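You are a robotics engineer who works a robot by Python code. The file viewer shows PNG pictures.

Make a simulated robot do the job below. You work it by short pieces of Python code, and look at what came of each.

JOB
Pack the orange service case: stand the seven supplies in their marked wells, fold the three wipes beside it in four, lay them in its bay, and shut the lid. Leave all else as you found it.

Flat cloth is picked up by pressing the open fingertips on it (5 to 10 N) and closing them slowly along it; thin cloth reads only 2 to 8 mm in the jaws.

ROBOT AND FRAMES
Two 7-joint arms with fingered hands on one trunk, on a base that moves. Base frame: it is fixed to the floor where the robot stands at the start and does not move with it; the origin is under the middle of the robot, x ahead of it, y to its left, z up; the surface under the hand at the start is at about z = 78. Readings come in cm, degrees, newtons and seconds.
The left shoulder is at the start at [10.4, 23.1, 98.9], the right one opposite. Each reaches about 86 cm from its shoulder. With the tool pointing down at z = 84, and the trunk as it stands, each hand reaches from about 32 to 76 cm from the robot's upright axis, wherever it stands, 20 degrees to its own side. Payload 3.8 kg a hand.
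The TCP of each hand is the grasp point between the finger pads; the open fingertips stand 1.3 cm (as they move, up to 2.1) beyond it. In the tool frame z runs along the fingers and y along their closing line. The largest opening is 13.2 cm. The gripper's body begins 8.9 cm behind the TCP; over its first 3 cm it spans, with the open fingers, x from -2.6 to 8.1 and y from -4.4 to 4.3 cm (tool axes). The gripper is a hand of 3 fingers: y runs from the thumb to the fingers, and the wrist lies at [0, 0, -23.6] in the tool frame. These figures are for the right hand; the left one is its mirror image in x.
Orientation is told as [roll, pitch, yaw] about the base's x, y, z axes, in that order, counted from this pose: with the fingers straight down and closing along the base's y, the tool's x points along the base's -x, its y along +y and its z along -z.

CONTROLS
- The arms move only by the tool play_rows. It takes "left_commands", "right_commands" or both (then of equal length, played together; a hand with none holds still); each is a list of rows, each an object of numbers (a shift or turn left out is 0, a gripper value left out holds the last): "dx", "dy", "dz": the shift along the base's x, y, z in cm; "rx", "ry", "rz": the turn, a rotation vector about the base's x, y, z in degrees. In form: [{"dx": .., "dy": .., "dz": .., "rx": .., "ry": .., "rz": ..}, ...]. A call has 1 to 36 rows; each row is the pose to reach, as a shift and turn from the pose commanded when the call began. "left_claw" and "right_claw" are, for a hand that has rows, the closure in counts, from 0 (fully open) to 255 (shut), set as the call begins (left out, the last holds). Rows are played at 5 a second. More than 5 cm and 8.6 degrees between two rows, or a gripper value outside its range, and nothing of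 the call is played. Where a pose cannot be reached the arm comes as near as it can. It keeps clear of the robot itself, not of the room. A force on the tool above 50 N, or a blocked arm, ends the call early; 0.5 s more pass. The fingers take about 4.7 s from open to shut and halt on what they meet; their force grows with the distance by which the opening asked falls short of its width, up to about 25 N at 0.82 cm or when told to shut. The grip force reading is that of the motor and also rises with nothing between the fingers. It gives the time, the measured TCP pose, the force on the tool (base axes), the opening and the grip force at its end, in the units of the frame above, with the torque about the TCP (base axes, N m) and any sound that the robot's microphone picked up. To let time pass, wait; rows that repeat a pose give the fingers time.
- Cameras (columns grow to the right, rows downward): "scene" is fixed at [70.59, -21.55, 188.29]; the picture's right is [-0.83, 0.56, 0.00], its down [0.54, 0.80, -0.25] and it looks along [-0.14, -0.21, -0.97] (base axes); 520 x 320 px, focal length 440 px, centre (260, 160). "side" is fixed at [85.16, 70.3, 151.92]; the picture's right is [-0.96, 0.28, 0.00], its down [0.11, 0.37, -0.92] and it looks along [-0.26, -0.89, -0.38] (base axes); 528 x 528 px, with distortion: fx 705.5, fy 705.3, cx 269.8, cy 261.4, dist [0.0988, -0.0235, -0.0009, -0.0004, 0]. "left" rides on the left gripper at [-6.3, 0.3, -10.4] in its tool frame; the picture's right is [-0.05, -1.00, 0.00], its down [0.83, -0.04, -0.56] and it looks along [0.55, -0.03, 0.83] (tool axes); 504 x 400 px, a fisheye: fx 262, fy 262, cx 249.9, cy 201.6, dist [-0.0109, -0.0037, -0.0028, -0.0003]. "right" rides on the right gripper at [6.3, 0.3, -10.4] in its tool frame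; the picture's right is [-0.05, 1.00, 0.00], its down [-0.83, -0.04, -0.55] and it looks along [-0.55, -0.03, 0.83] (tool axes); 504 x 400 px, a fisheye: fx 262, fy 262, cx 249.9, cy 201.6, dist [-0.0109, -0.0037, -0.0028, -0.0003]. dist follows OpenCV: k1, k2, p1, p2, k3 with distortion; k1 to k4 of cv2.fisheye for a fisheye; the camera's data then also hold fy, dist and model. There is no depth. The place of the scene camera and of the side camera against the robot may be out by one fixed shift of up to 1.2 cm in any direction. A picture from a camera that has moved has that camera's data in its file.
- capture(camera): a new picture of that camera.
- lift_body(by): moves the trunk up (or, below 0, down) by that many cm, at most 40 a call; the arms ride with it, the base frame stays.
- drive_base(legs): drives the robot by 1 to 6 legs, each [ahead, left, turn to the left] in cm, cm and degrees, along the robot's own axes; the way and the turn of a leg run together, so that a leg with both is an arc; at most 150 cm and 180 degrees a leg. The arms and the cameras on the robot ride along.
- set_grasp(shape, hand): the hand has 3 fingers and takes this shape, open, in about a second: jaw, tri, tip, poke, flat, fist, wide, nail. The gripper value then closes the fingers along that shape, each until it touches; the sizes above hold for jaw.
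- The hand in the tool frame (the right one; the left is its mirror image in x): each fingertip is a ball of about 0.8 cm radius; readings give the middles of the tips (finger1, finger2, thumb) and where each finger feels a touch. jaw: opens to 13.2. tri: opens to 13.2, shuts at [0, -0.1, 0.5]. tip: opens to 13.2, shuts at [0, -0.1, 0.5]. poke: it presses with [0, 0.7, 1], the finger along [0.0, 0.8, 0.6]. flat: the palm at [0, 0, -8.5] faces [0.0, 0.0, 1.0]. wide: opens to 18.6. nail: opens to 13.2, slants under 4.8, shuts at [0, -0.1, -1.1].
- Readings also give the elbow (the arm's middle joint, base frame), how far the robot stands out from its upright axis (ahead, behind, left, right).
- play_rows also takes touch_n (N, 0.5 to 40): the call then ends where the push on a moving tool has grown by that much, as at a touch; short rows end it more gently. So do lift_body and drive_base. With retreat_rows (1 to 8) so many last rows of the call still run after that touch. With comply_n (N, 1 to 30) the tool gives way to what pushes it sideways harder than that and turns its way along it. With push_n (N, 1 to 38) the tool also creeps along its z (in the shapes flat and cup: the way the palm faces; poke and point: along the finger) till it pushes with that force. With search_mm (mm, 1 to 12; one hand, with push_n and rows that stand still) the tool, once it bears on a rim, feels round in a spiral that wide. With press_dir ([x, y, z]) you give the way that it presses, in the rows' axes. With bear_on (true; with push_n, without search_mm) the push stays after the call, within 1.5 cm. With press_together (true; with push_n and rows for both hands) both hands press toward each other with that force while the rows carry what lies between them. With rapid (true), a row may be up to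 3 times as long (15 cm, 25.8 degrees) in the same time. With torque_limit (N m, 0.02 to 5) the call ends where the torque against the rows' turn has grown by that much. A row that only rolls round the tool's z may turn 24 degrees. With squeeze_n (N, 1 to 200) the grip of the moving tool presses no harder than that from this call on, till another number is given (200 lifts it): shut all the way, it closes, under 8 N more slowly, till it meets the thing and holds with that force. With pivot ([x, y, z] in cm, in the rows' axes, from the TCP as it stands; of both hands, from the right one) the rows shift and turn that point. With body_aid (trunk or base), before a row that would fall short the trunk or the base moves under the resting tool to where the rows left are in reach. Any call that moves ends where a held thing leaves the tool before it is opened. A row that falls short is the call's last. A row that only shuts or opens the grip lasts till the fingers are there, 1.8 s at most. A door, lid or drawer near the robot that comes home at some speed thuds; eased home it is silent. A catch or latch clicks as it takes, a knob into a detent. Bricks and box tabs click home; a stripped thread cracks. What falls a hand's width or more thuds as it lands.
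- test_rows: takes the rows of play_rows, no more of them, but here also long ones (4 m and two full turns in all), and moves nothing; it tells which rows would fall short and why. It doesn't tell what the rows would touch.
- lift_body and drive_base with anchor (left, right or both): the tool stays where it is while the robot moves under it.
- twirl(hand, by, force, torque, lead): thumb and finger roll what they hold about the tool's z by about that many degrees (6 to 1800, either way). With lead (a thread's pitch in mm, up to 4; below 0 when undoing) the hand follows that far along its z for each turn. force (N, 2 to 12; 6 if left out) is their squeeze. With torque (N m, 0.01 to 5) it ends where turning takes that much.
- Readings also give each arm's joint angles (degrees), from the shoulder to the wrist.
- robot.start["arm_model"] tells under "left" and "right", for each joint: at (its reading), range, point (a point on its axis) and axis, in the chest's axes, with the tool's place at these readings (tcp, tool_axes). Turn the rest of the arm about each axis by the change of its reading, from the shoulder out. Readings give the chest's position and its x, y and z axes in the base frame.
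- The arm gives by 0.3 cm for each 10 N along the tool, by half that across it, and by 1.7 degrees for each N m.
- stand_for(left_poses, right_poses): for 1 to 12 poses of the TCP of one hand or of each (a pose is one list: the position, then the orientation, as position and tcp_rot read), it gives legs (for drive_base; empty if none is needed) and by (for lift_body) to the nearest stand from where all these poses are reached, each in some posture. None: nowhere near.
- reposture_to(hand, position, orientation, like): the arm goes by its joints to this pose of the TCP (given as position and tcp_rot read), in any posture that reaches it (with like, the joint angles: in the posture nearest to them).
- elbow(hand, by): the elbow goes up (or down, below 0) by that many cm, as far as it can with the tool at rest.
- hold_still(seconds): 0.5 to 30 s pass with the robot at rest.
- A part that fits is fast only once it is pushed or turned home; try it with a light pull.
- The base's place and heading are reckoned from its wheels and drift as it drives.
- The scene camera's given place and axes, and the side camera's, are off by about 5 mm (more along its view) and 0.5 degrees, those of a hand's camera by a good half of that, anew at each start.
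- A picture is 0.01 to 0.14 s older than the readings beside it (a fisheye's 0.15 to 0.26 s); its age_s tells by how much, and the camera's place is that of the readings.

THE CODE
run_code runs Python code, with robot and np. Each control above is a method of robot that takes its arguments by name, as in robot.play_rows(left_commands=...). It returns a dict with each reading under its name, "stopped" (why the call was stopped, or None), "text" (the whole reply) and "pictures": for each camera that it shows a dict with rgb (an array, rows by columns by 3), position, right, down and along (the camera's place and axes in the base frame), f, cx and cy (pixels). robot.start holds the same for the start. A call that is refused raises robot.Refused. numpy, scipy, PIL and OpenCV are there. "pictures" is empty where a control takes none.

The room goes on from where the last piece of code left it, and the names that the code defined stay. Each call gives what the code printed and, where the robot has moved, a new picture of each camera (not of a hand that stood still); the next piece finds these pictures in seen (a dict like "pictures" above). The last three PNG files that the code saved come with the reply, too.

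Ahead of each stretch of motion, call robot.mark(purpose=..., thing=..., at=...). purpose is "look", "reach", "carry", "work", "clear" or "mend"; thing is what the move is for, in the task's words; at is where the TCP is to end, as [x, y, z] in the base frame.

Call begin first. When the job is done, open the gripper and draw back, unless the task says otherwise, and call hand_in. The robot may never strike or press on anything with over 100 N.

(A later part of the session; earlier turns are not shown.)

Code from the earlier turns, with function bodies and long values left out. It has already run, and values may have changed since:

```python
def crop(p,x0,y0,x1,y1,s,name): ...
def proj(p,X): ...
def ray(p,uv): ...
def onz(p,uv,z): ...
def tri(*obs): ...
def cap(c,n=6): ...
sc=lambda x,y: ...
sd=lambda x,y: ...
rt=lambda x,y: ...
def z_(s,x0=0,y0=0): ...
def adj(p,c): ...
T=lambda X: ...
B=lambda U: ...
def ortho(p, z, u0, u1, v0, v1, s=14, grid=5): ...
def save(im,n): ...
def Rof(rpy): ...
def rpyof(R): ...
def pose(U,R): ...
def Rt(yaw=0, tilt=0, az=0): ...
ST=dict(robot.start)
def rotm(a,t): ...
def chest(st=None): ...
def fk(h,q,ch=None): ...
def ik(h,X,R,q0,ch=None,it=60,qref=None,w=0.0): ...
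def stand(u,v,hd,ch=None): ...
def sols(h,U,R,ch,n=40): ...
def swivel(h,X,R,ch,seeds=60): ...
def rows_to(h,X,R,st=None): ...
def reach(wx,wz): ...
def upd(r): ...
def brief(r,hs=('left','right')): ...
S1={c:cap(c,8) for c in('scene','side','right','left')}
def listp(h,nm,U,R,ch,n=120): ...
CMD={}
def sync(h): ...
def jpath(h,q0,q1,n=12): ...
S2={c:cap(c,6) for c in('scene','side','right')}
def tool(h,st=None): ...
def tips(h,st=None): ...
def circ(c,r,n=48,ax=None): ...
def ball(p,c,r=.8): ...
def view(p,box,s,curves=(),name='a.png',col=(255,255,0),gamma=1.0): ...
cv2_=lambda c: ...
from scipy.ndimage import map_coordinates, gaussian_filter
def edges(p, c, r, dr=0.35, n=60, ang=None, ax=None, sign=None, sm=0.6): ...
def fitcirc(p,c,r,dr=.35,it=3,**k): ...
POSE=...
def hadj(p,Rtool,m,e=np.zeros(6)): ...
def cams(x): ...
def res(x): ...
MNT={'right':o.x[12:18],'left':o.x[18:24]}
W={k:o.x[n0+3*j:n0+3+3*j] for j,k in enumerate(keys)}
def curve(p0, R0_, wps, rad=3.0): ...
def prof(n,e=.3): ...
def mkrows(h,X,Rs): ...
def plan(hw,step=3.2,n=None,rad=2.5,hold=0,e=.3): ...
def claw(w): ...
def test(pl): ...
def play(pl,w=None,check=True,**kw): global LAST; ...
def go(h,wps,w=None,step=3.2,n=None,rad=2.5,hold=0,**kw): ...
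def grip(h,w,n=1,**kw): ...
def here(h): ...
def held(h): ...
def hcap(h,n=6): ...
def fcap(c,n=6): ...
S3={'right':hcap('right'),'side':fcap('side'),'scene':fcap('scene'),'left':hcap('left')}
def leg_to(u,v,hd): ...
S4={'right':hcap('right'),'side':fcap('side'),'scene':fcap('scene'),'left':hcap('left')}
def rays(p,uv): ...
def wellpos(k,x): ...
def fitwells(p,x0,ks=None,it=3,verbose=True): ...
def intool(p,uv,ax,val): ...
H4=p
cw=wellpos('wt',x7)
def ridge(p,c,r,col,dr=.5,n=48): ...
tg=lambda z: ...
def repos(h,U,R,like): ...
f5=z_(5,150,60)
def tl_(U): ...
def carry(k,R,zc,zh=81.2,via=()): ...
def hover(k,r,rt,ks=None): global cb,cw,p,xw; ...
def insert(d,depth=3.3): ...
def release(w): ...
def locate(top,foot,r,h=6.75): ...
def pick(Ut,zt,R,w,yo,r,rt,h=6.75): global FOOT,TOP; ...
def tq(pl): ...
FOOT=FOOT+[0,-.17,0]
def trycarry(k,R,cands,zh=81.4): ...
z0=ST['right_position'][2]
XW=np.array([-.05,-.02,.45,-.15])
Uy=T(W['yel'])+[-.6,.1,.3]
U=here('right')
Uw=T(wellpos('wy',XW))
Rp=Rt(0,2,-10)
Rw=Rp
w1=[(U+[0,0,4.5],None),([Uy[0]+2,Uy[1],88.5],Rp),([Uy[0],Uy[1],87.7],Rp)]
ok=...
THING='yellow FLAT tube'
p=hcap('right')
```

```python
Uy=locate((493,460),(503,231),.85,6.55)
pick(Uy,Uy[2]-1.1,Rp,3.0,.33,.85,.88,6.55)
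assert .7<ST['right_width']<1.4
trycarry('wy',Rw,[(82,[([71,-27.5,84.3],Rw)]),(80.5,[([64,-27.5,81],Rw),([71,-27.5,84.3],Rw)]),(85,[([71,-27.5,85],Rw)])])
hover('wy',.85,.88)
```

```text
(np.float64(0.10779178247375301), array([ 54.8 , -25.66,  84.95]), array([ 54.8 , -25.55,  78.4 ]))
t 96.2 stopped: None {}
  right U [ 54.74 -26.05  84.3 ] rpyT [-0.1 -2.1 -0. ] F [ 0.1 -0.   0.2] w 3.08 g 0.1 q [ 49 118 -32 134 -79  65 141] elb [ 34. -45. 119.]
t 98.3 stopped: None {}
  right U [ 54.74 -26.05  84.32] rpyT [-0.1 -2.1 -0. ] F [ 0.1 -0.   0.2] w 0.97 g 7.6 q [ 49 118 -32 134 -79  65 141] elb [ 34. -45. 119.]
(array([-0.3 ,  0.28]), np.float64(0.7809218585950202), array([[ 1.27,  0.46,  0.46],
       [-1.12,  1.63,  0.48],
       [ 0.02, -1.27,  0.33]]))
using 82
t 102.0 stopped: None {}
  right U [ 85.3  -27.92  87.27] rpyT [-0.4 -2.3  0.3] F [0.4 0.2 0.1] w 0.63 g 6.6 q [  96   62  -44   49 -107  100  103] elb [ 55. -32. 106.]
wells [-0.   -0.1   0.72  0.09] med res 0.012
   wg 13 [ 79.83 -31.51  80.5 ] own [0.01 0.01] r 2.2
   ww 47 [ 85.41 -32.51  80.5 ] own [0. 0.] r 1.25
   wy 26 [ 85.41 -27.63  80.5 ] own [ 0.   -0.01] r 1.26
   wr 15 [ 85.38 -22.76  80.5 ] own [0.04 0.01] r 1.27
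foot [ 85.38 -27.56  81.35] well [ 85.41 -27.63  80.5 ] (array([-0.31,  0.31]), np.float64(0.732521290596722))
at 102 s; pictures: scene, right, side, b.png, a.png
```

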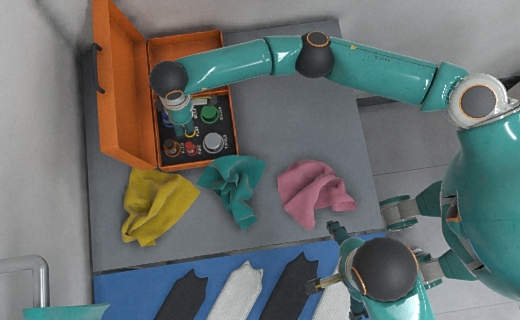

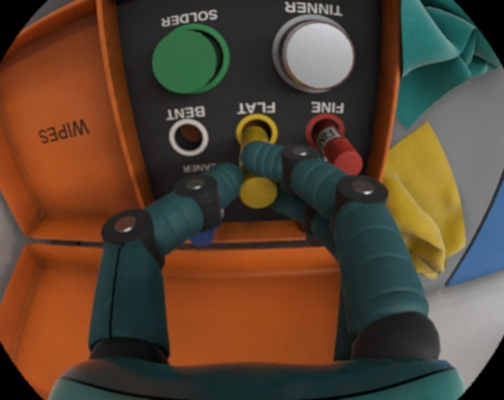

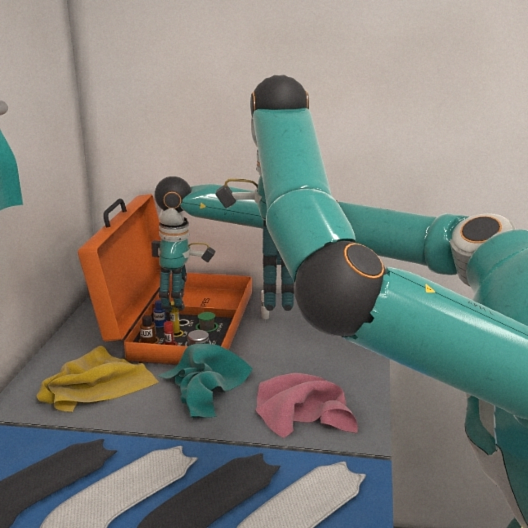

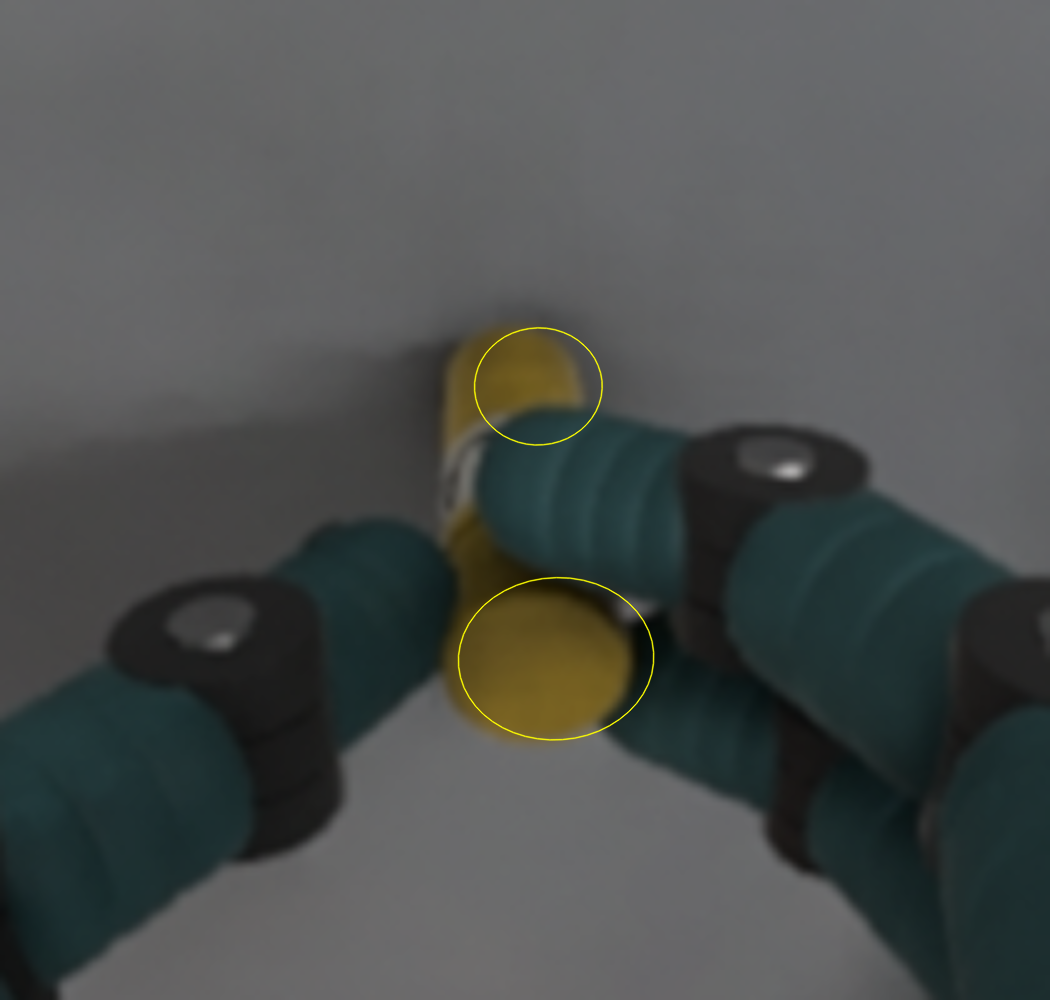

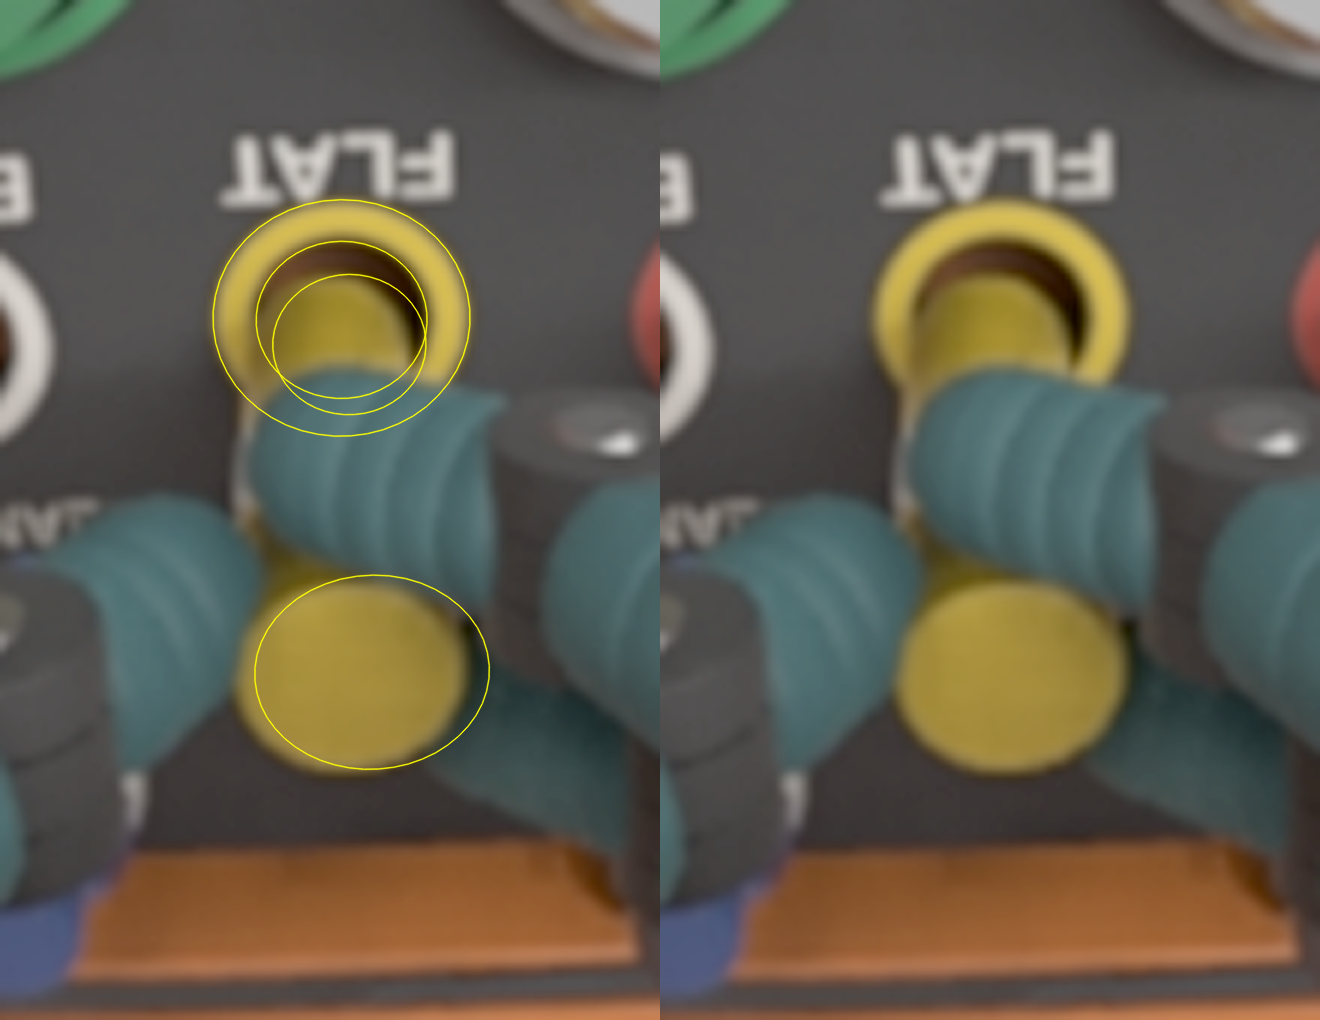

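```python
z0=ST['right_position'][2]
r=insert([.03,.14],3.5);print('went down',z0-ST['right_position'][2],held('right'))
```

```text
t 103.3 stopped: stopped in row 4 (right hand): the force on the tool changed by as much as was asked; the commanded pose now lies on the row's line, as far along as the tool got {}
  right U [ 85.28 -27.83  86.94] rpyT [-0.4 -2.3  0.3] F [ 0.1 -0.   0.8] w 0.63 g 7.6 q [  96   62  -44   49 -107   99  103] elb [ 55. -32. 106.]
went down 0.3299999999999983 (array([-0.31,  0.31]), np.float64(0.732521290596722), array([[ 1.22,  0.37,  0.57],
       [-1.26,  1.51,  0.55],
       [-0.03, -1.2 ,  0.41]]))
at 103 s; pictures: scene, right, side
```

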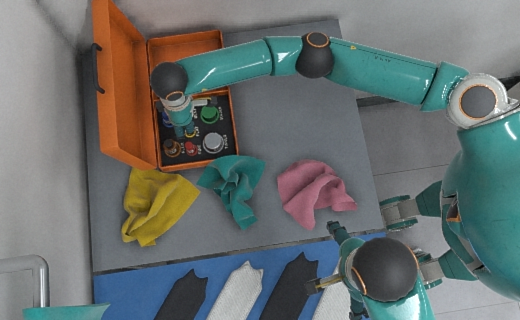

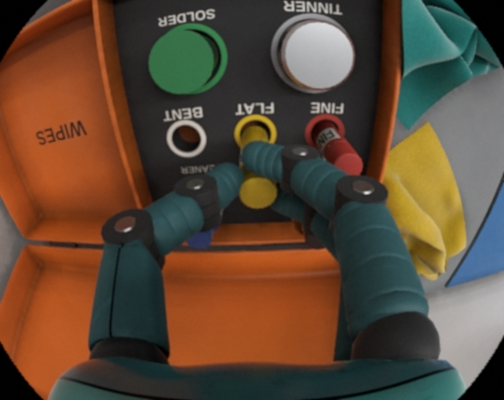

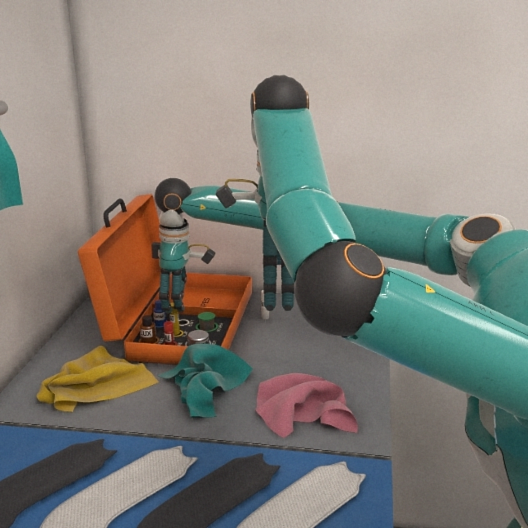

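```python
hover('wy',.85,.88)
view(p,(232,105,282,155),20,[circ(cw,1.0),circ(cw,.85)],'b.png',gamma=.7)
```

```text
wells [-0.04 -0.11  0.69  0.11] med res 0.012
   wg 14 [ 79.8  -31.53  80.47] own [0.01 0.02] r 2.19
   ww 47 [ 85.37 -32.52  80.47] own [0. 0.] r 1.25
   wy 26 [ 85.38 -27.64  80.47] own [-0. -0.] r 1.26
   wr 15 [ 85.35 -22.77  80.47] own [0.05 0.01] r 1.27
foot [ 85.36 -27.47  81.02] well [ 85.38 -27.64  80.47] (array([-0.31,  0.31]), np.float64(0.732521290596722))
at 103 s; pictures: a.png, b.png
```

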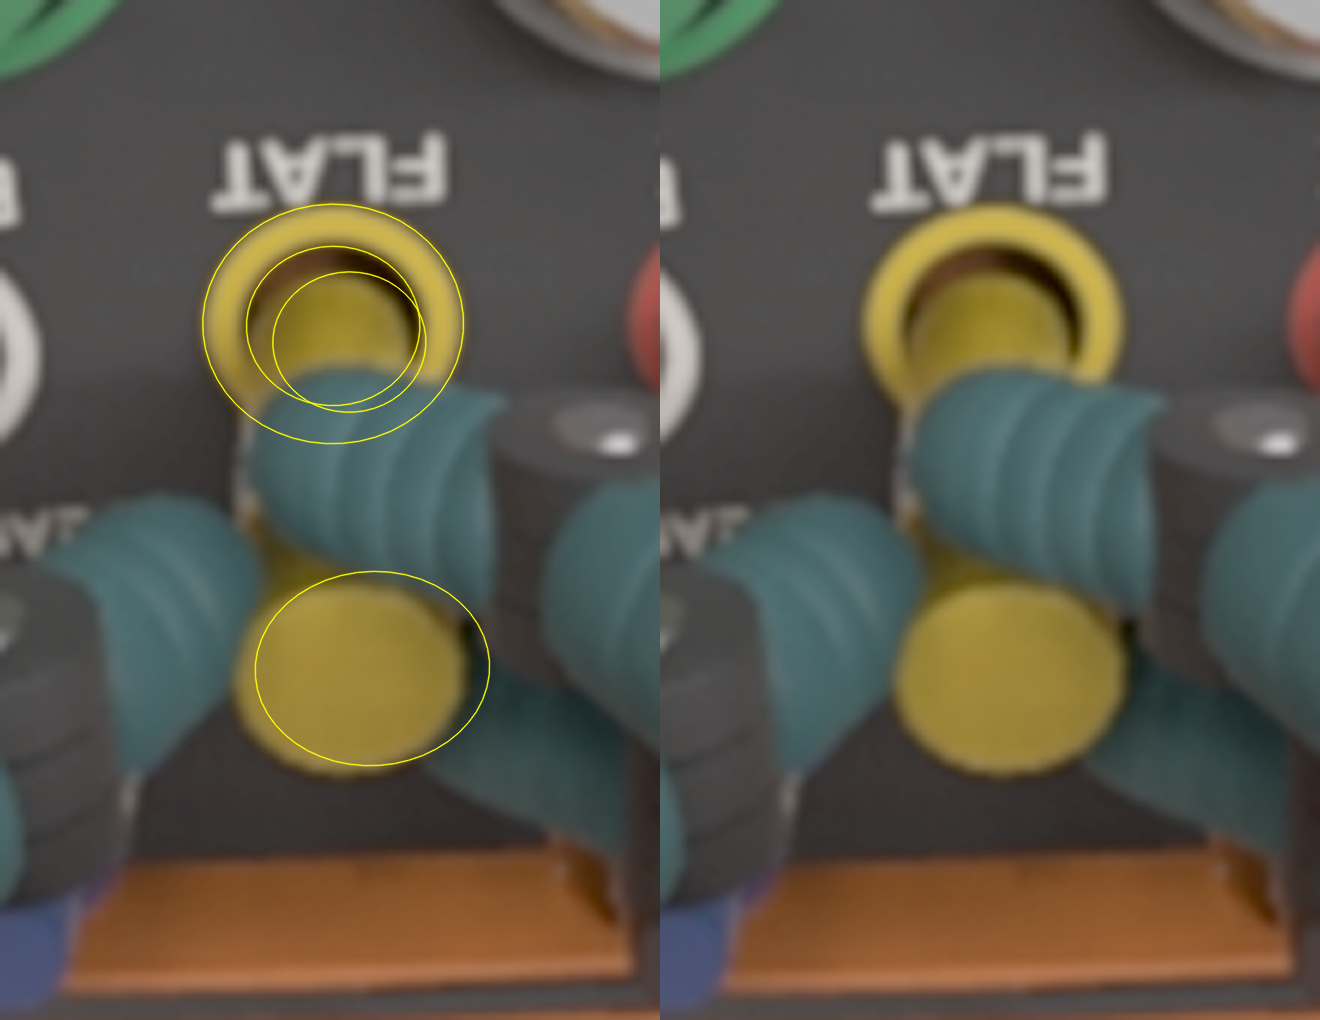

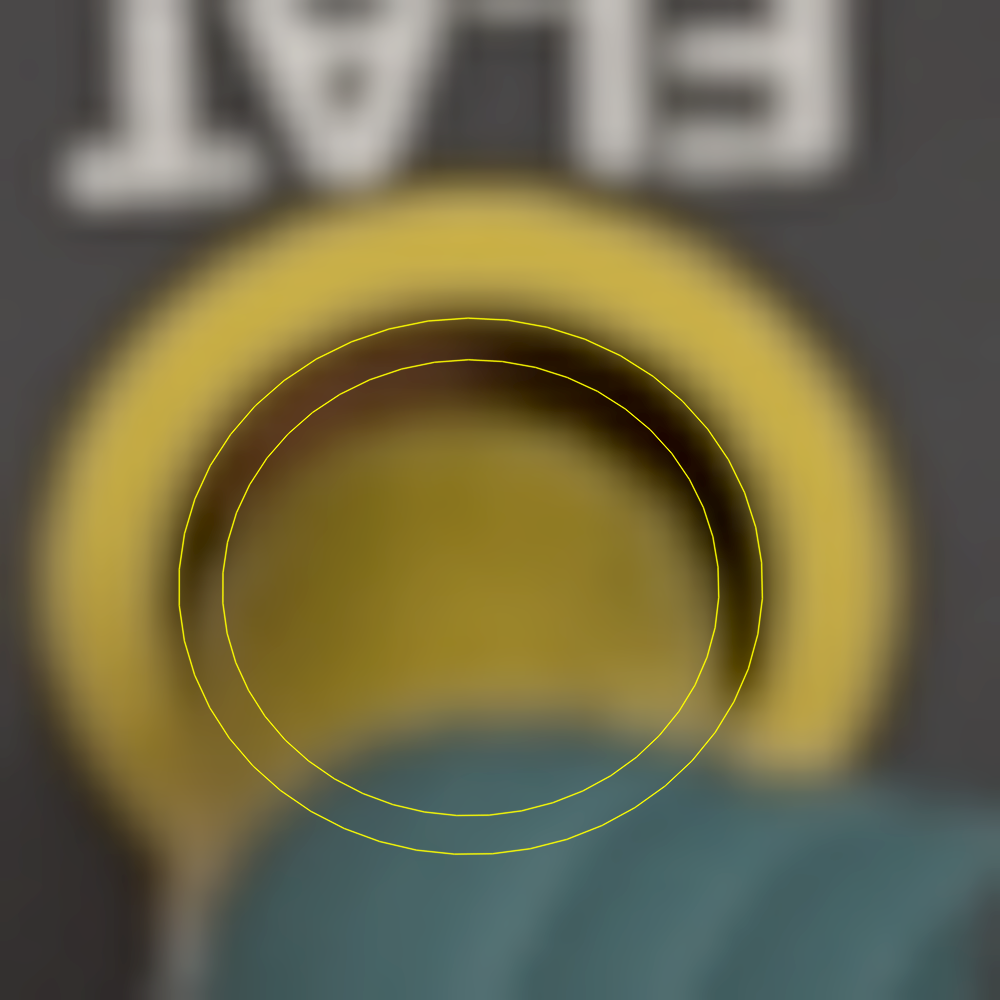

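```python
robot.mark(purpose='mend',thing=THING,at=[float(x) for x in B([85.1,-27.8,84.9])])
z0=ST['right_position'][2];U=T(ST['right_position'])+[-.2,.05,0]
r=go('right',[(U+[0,0,.15],None),(U+[0,0,-2.8],None)],n=12,rad=.05,touch_n=3);print('went down',z0-ST['right_position'][2],held('right'))
```

```text
t 105.8 stopped: stopped in row 10 (right hand): the force on the tool changed by as much as was asked; the commanded pose now lies on the row's line, as far along as the tool got {}
  right U [ 85.08 -27.72  85.14] rpyT [-0.3 -2.3  0.3] F [-0.1 -0.2  0.8] w 0.58 g 9.2 q [  94   62  -44   51 -107   98  104] elb [ 55. -32. 104.]
went down 1.7999999999999972 (array([-0.37,  0.28]), np.float64(0.7186871152027221), array([[ 1.15,  0.3 ,  0.52],
       [-1.26,  1.51,  0.55],
       [-0.03, -1.2 ,  0.41]]))
at 106 s; pictures: scene, right, side
```

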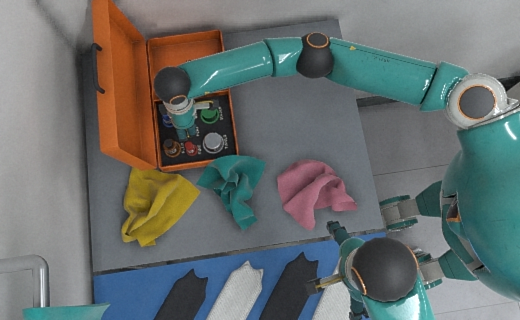

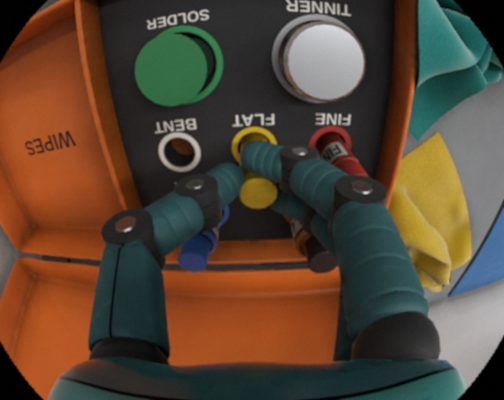

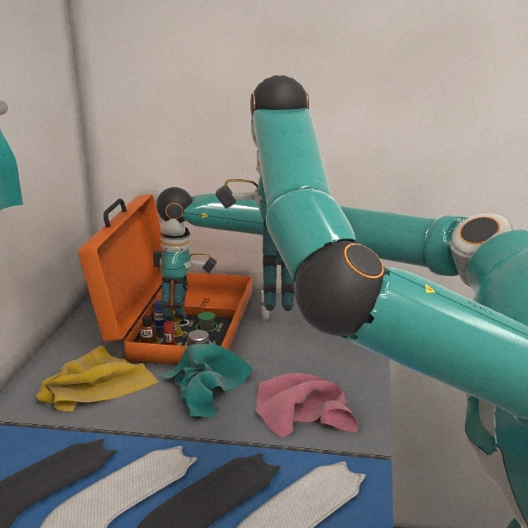

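```python
XW=np.array([-.03,-.08,.65,0]);Uh=T(W['white'])+[-.3,-.2,.3];U=here('right');Uw=T(wellpos('ww',XW));print(Uh)
Rp=Rt(-10,5,-22);Rw=Rt(0,5,-12)
w1=[(U+[0,0,4.5],None),([Uh[0]+2,Uh[1]+1,88.8],Rp),([Uh[0],Uh[1],87.7],Rp)]
ok=test(plan({'right':w1+[([Uh[0],Uh[1],84],Rp),([Uh[0],Uh[1],90],Rp),([Uw[0],Uw[1],89.8],Rw),([Uw[0],Uw[1],84.5],Rw)]},n=36));print(ok)
release(2.6)
THING='white BENT tube';robot.mark(purpose='reach',thing=THING,at=[float(x) for x in B([Uh[0],Uh[1],84])])
go('right',w1,rad=1.6,hold=1)
p=hcap('right');view(p,(150,60,360,260),5,[circ(B(Uh),.87),circ(B([Uh[0],Uh[1],78.1]),.85)],'a.png')
```

```text
[ 68.4  -41.9   84.61]
True
t 107.0 stopped: None {}
  right U [ 85.06 -27.74  85.06] rpyT [-0.3 -2.3  0.3] F [-0.1 -0.   0.1] w 2.58 g 0.1 q [  94   62  -44   50 -107   98  104] elb [ 55. -32. 104.]
t 110.1 stopped: None {}
  right U [ 68.42 -41.93  87.66] rpyT [ -1.   -4.7 -10.2] F [-0.   0.1  0. ] w 2.56 g 0.1 q [ 54 106 -32  91 -79  80 116] elb [ 37. -46. 114.]
at 110 s; pictures: scene, right, side, a.png
```

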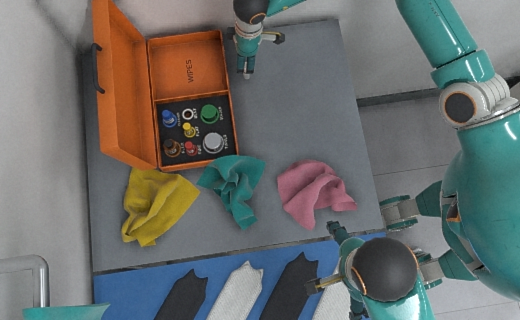

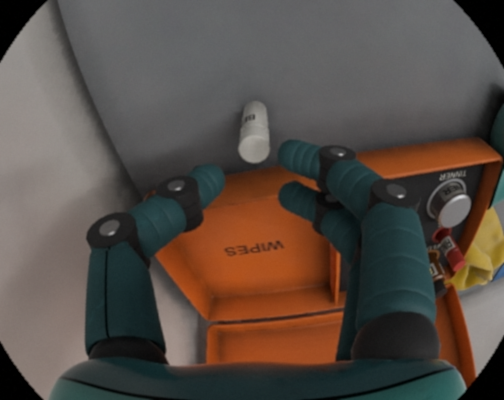

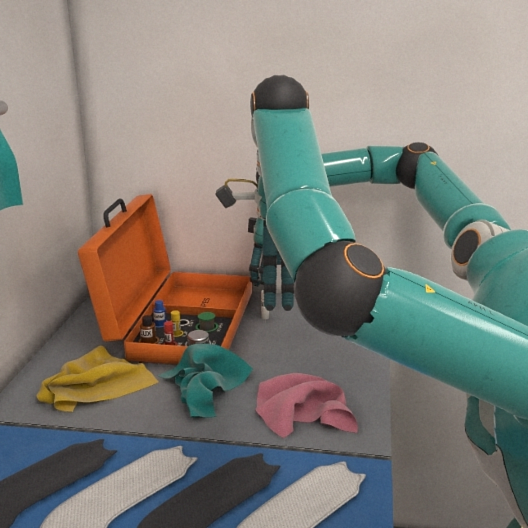

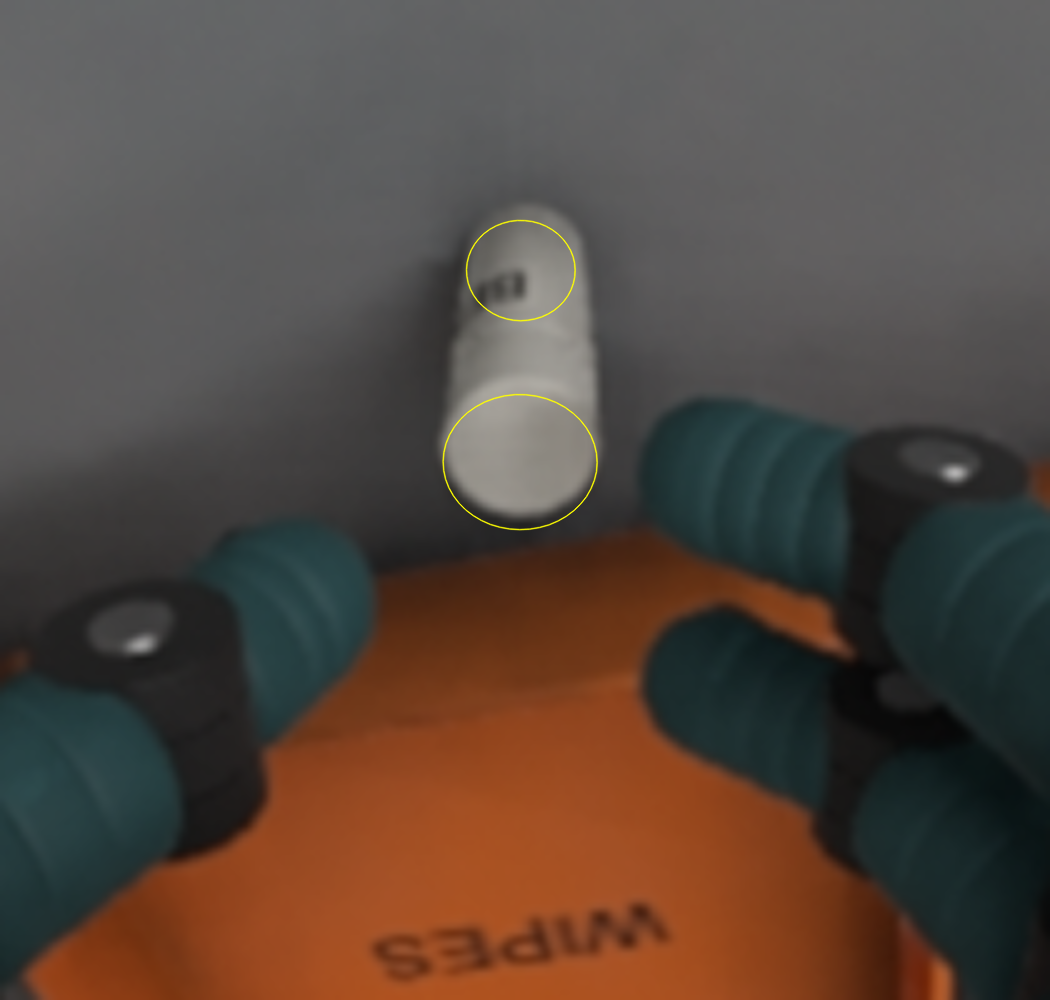

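```python
a=locate((521,447),(528,203),.85,6.55);Uh=T(onz(p,f5(521,447),a[2]-.25));print(Uh)
pick(Uh,Uh[2]-1.1,Rp,3.0,.33,.85,.88,6.55)
assert .5<ST['right_width']<1.4
trycarry('ww',Rw,[(84.6,[([75,-38.5,84.6],Rw)]),(83,[([72,-40,84.3],Rw)])],zh=81.5)
hover('ww',.85,.88)
```

```text
(np.float64(0.11405825701303673), array([ 68.05, -41.81,  84.9 ]), array([ 68.08, -41.7 ,  78.35]))
[ 68.18 -41.84  84.65]
t 111.7 stopped: None {}
  right U [ 68.1  -42.17  83.97] rpyT [ -0.9  -4.7 -10.3] F [0.2 0.1 0. ] w 2.97 g 0.0 q [ 51 105 -34  92 -80  75 117] elb [ 37. -47. 113.]
t 113.3 stopped: None {}
  right U [ 68.1  -42.19  84.  ] rpyT [ -0.9  -4.7 -10.3] F [0.1 0.  0.1] w 0.97 g 10.1 q [ 51 105 -34  92 -80  75 117] elb [ 37. -47. 113.]
(array([0.  , 0.34]), np.float64(0.7245921991426703), array([[ 1.2 ,  1.29,  0.5 ],
       [-1.23,  1.24,  0.46],
       [ 0.01, -1.18,  0.37]]))
using 84.6
t 116.1 stopped: None {}
  right U [ 85.35 -32.85  87.35] rpyT [-0.9 -4.7 -0.1] F [0.3 0.1 0. ] w 0.92 g 9.4 q [  94   65  -41   48 -109   98   98] elb [ 54. -34. 106.]
wells [-0.04 -0.14  0.6   0.12] med res 0.013
   wt 18 [ 79.77 -23.81  80.38] own [ 0.02 -0.02] r 2.49
   wbr 9 [ 90.14 -23.76  80.38] own [0.06 0.01] r 1.92
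   ww 28 [ 85.37 -32.55  80.38] own [0.01 0.  ] r 1.26
   wy 23 [ 85.38 -27.68  80.38] own [-0.    0.01] r 1.26
   wr 18 [ 85.34 -22.8   80.38] own [0.03 0.03] r 1.27
foot [ 85.36 -32.48  81.45] well [ 85.37 -32.55  80.38] (array([0.  , 0.34]), np.float64(0.7245921991426703))
at 116 s; pictures: scene, right, side, b.png, a.png
```

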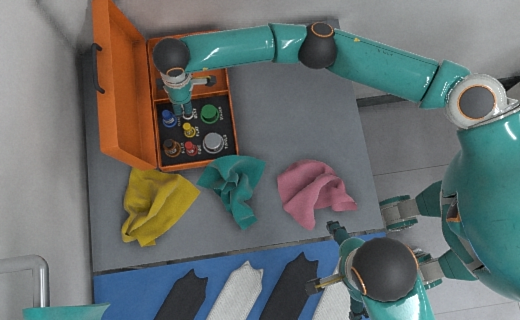

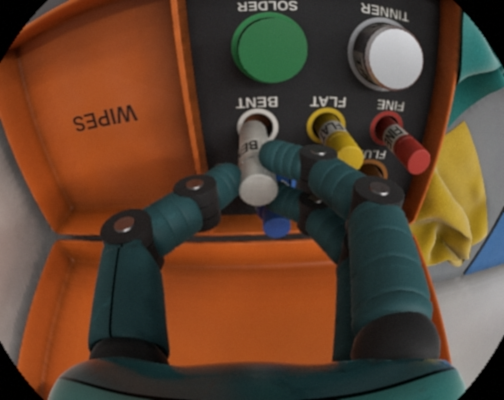

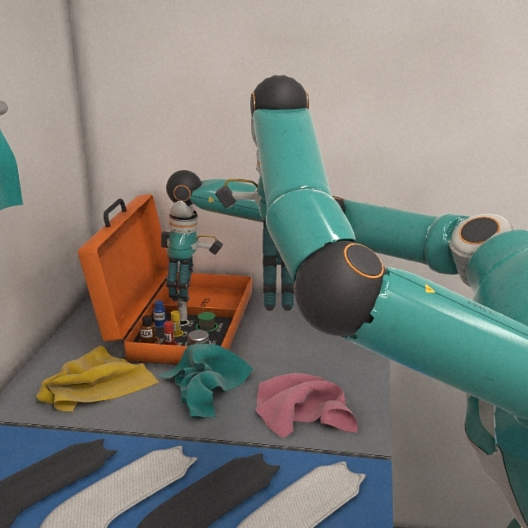

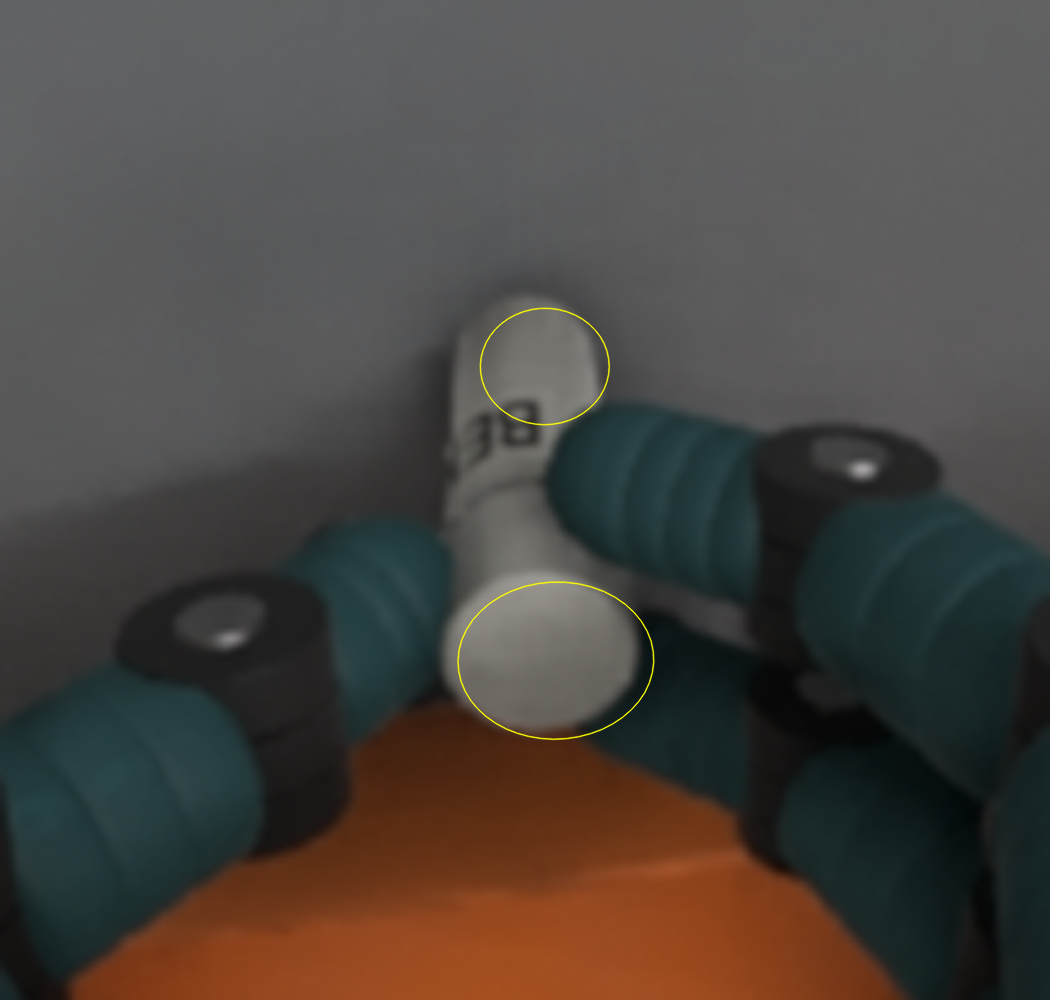

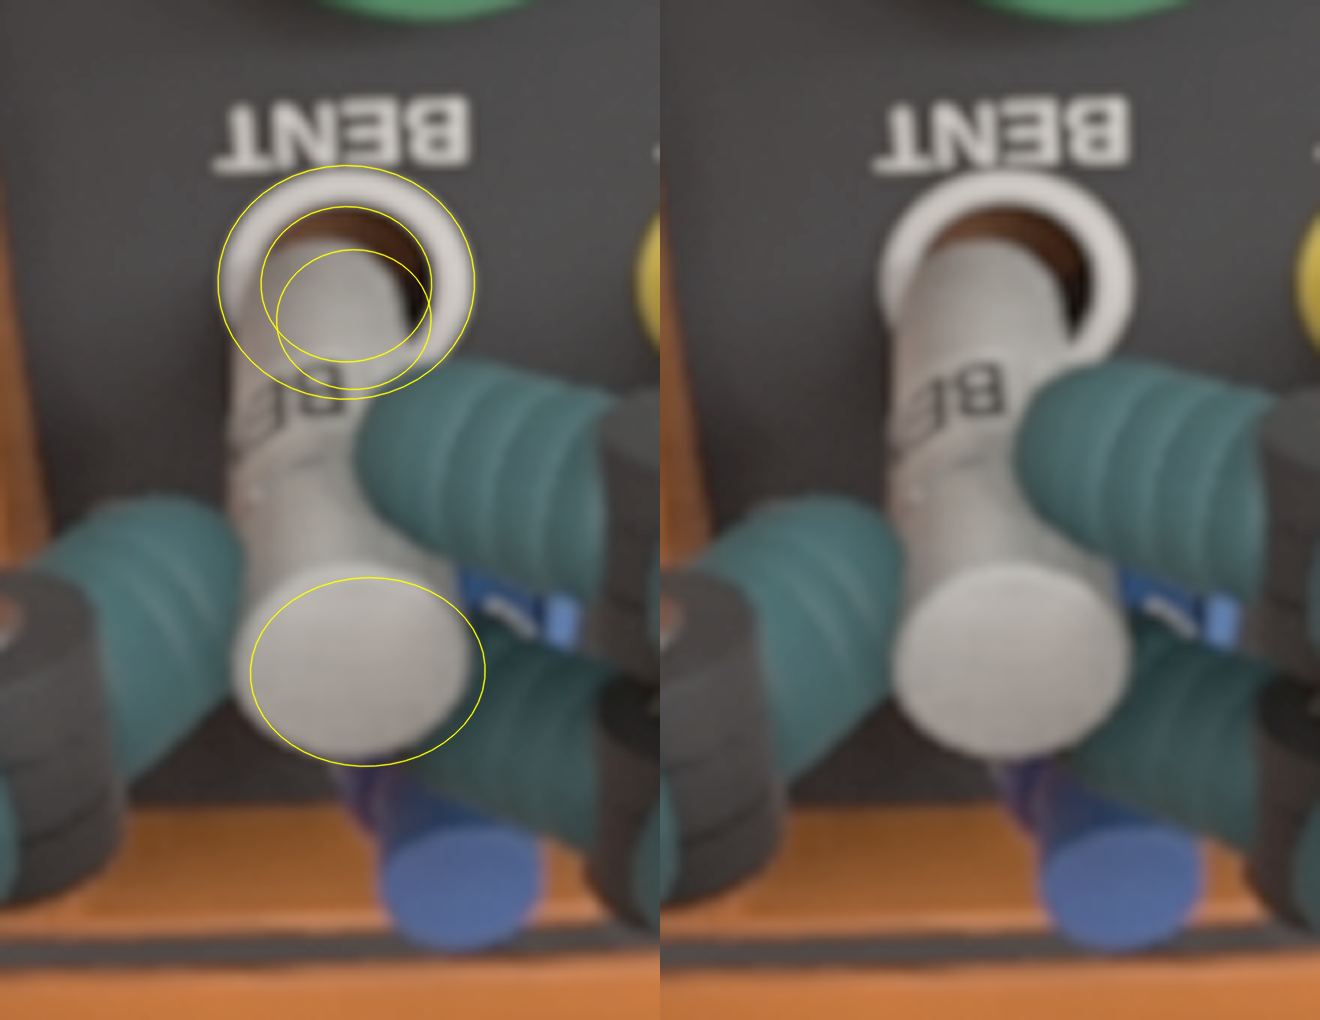

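```python
z0=ST['right_position'][2]
r=insert([.06,.26],3.6);print('went down',z0-ST['right_position'][2],held('right'))
```

```text
t 118.3 stopped: stopped in row 8 (right hand): the force on the tool changed by as much as was asked; the commanded pose now lies on the row's line, as far along as the tool got {}
  right U [ 85.44 -32.66  84.88] rpyT [-0.8 -4.7 -0.1] F [ 0.  -0.1  1. ] w 0.9 g 10.0 q [  91   64  -41   48 -109   95   98] elb [ 54. -34. 104.]
went down 2.469999999999999 (array([-0.05,  0.25]), np.float64(0.7306864581153945), array([[ 1.21,  1.12,  0.37],
       [-1.19,  1.27,  0.51],
       [ 0.01, -1.28,  0.38]]))
at 118 s; pictures: scene, right, side
```

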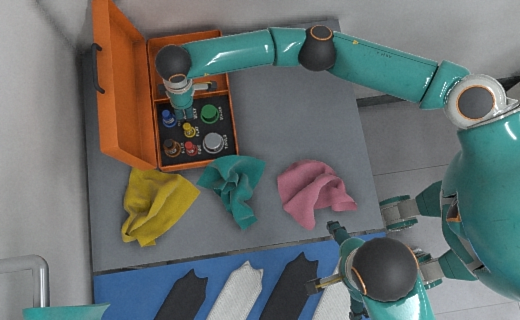

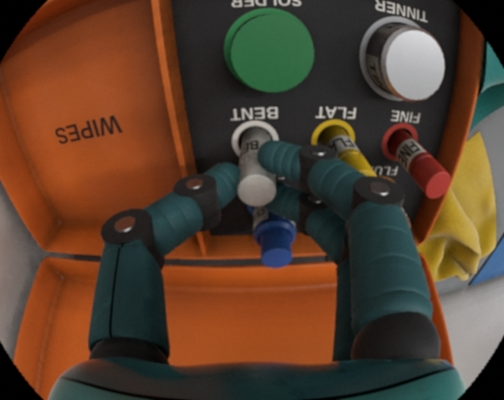

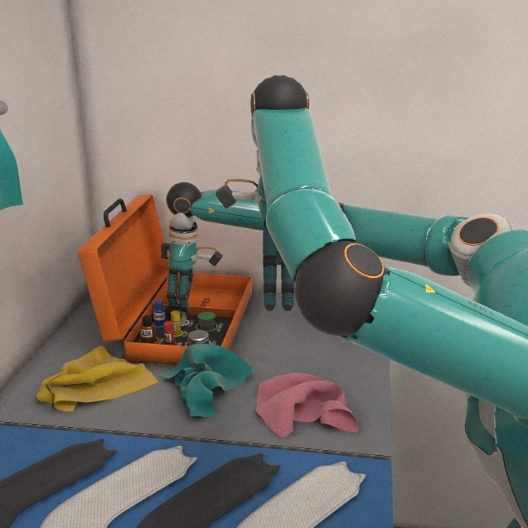

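```python
def tile(ims,cols):
    h=max(i.shape[0] for i in ims);w=max(i.shape[1] for i in ims);rows=-(-len(ims)//cols);o=np.zeros((rows*h,cols*w,3),np.uint8)
    for k,i in enumerate(ims): o[k//cols*h:k//cols*h+i.shape[0],k%cols*w:k%cols*w+i.shape[1]]=i
    return o
def enh(im,g=.8): 
    f=im.astype(float);f=f+.8*(f-gaussian_filter(f,(4,4,0)));return (255*np.clip(f/255,0,1)**g).astype(np.uint8)
r2=hadj(S2['right'],POSE['r2'][2],MNT['right'])
save(enh(tile([view(r2,(235,160,395,290),4,name=None),view(S3['right'],(215,0,435,150),3,name=None),view(S4['left'],(295,60,405,170),5,name=None),view(S1['side'],(245,360,370,445),5,name=None)],2)),'a.png')
save(enh(tile([view(S4['left'],(335,0,455,90),5,name=None),view(S4['right'],(325,45,475,200),4,name=None),view(S1['side'],(150,335,260,425),6,name=None),view(S1['scene'],(190,145,275,238),6,name=None)],2)),'b.png')
save(enh(tile([view(S1['side'],(30,335,170,420),4.7,name=None),view(S1['scene'],(112,160,210,255),6,name=None),view(H4,(395,40,504,230),3.3,name=None),view(S3['right'],(140,250,250,355),5,name=None)],2)),'c.png')
```

```text
at 118 s; pictures: a.png, b.png, c.png
```

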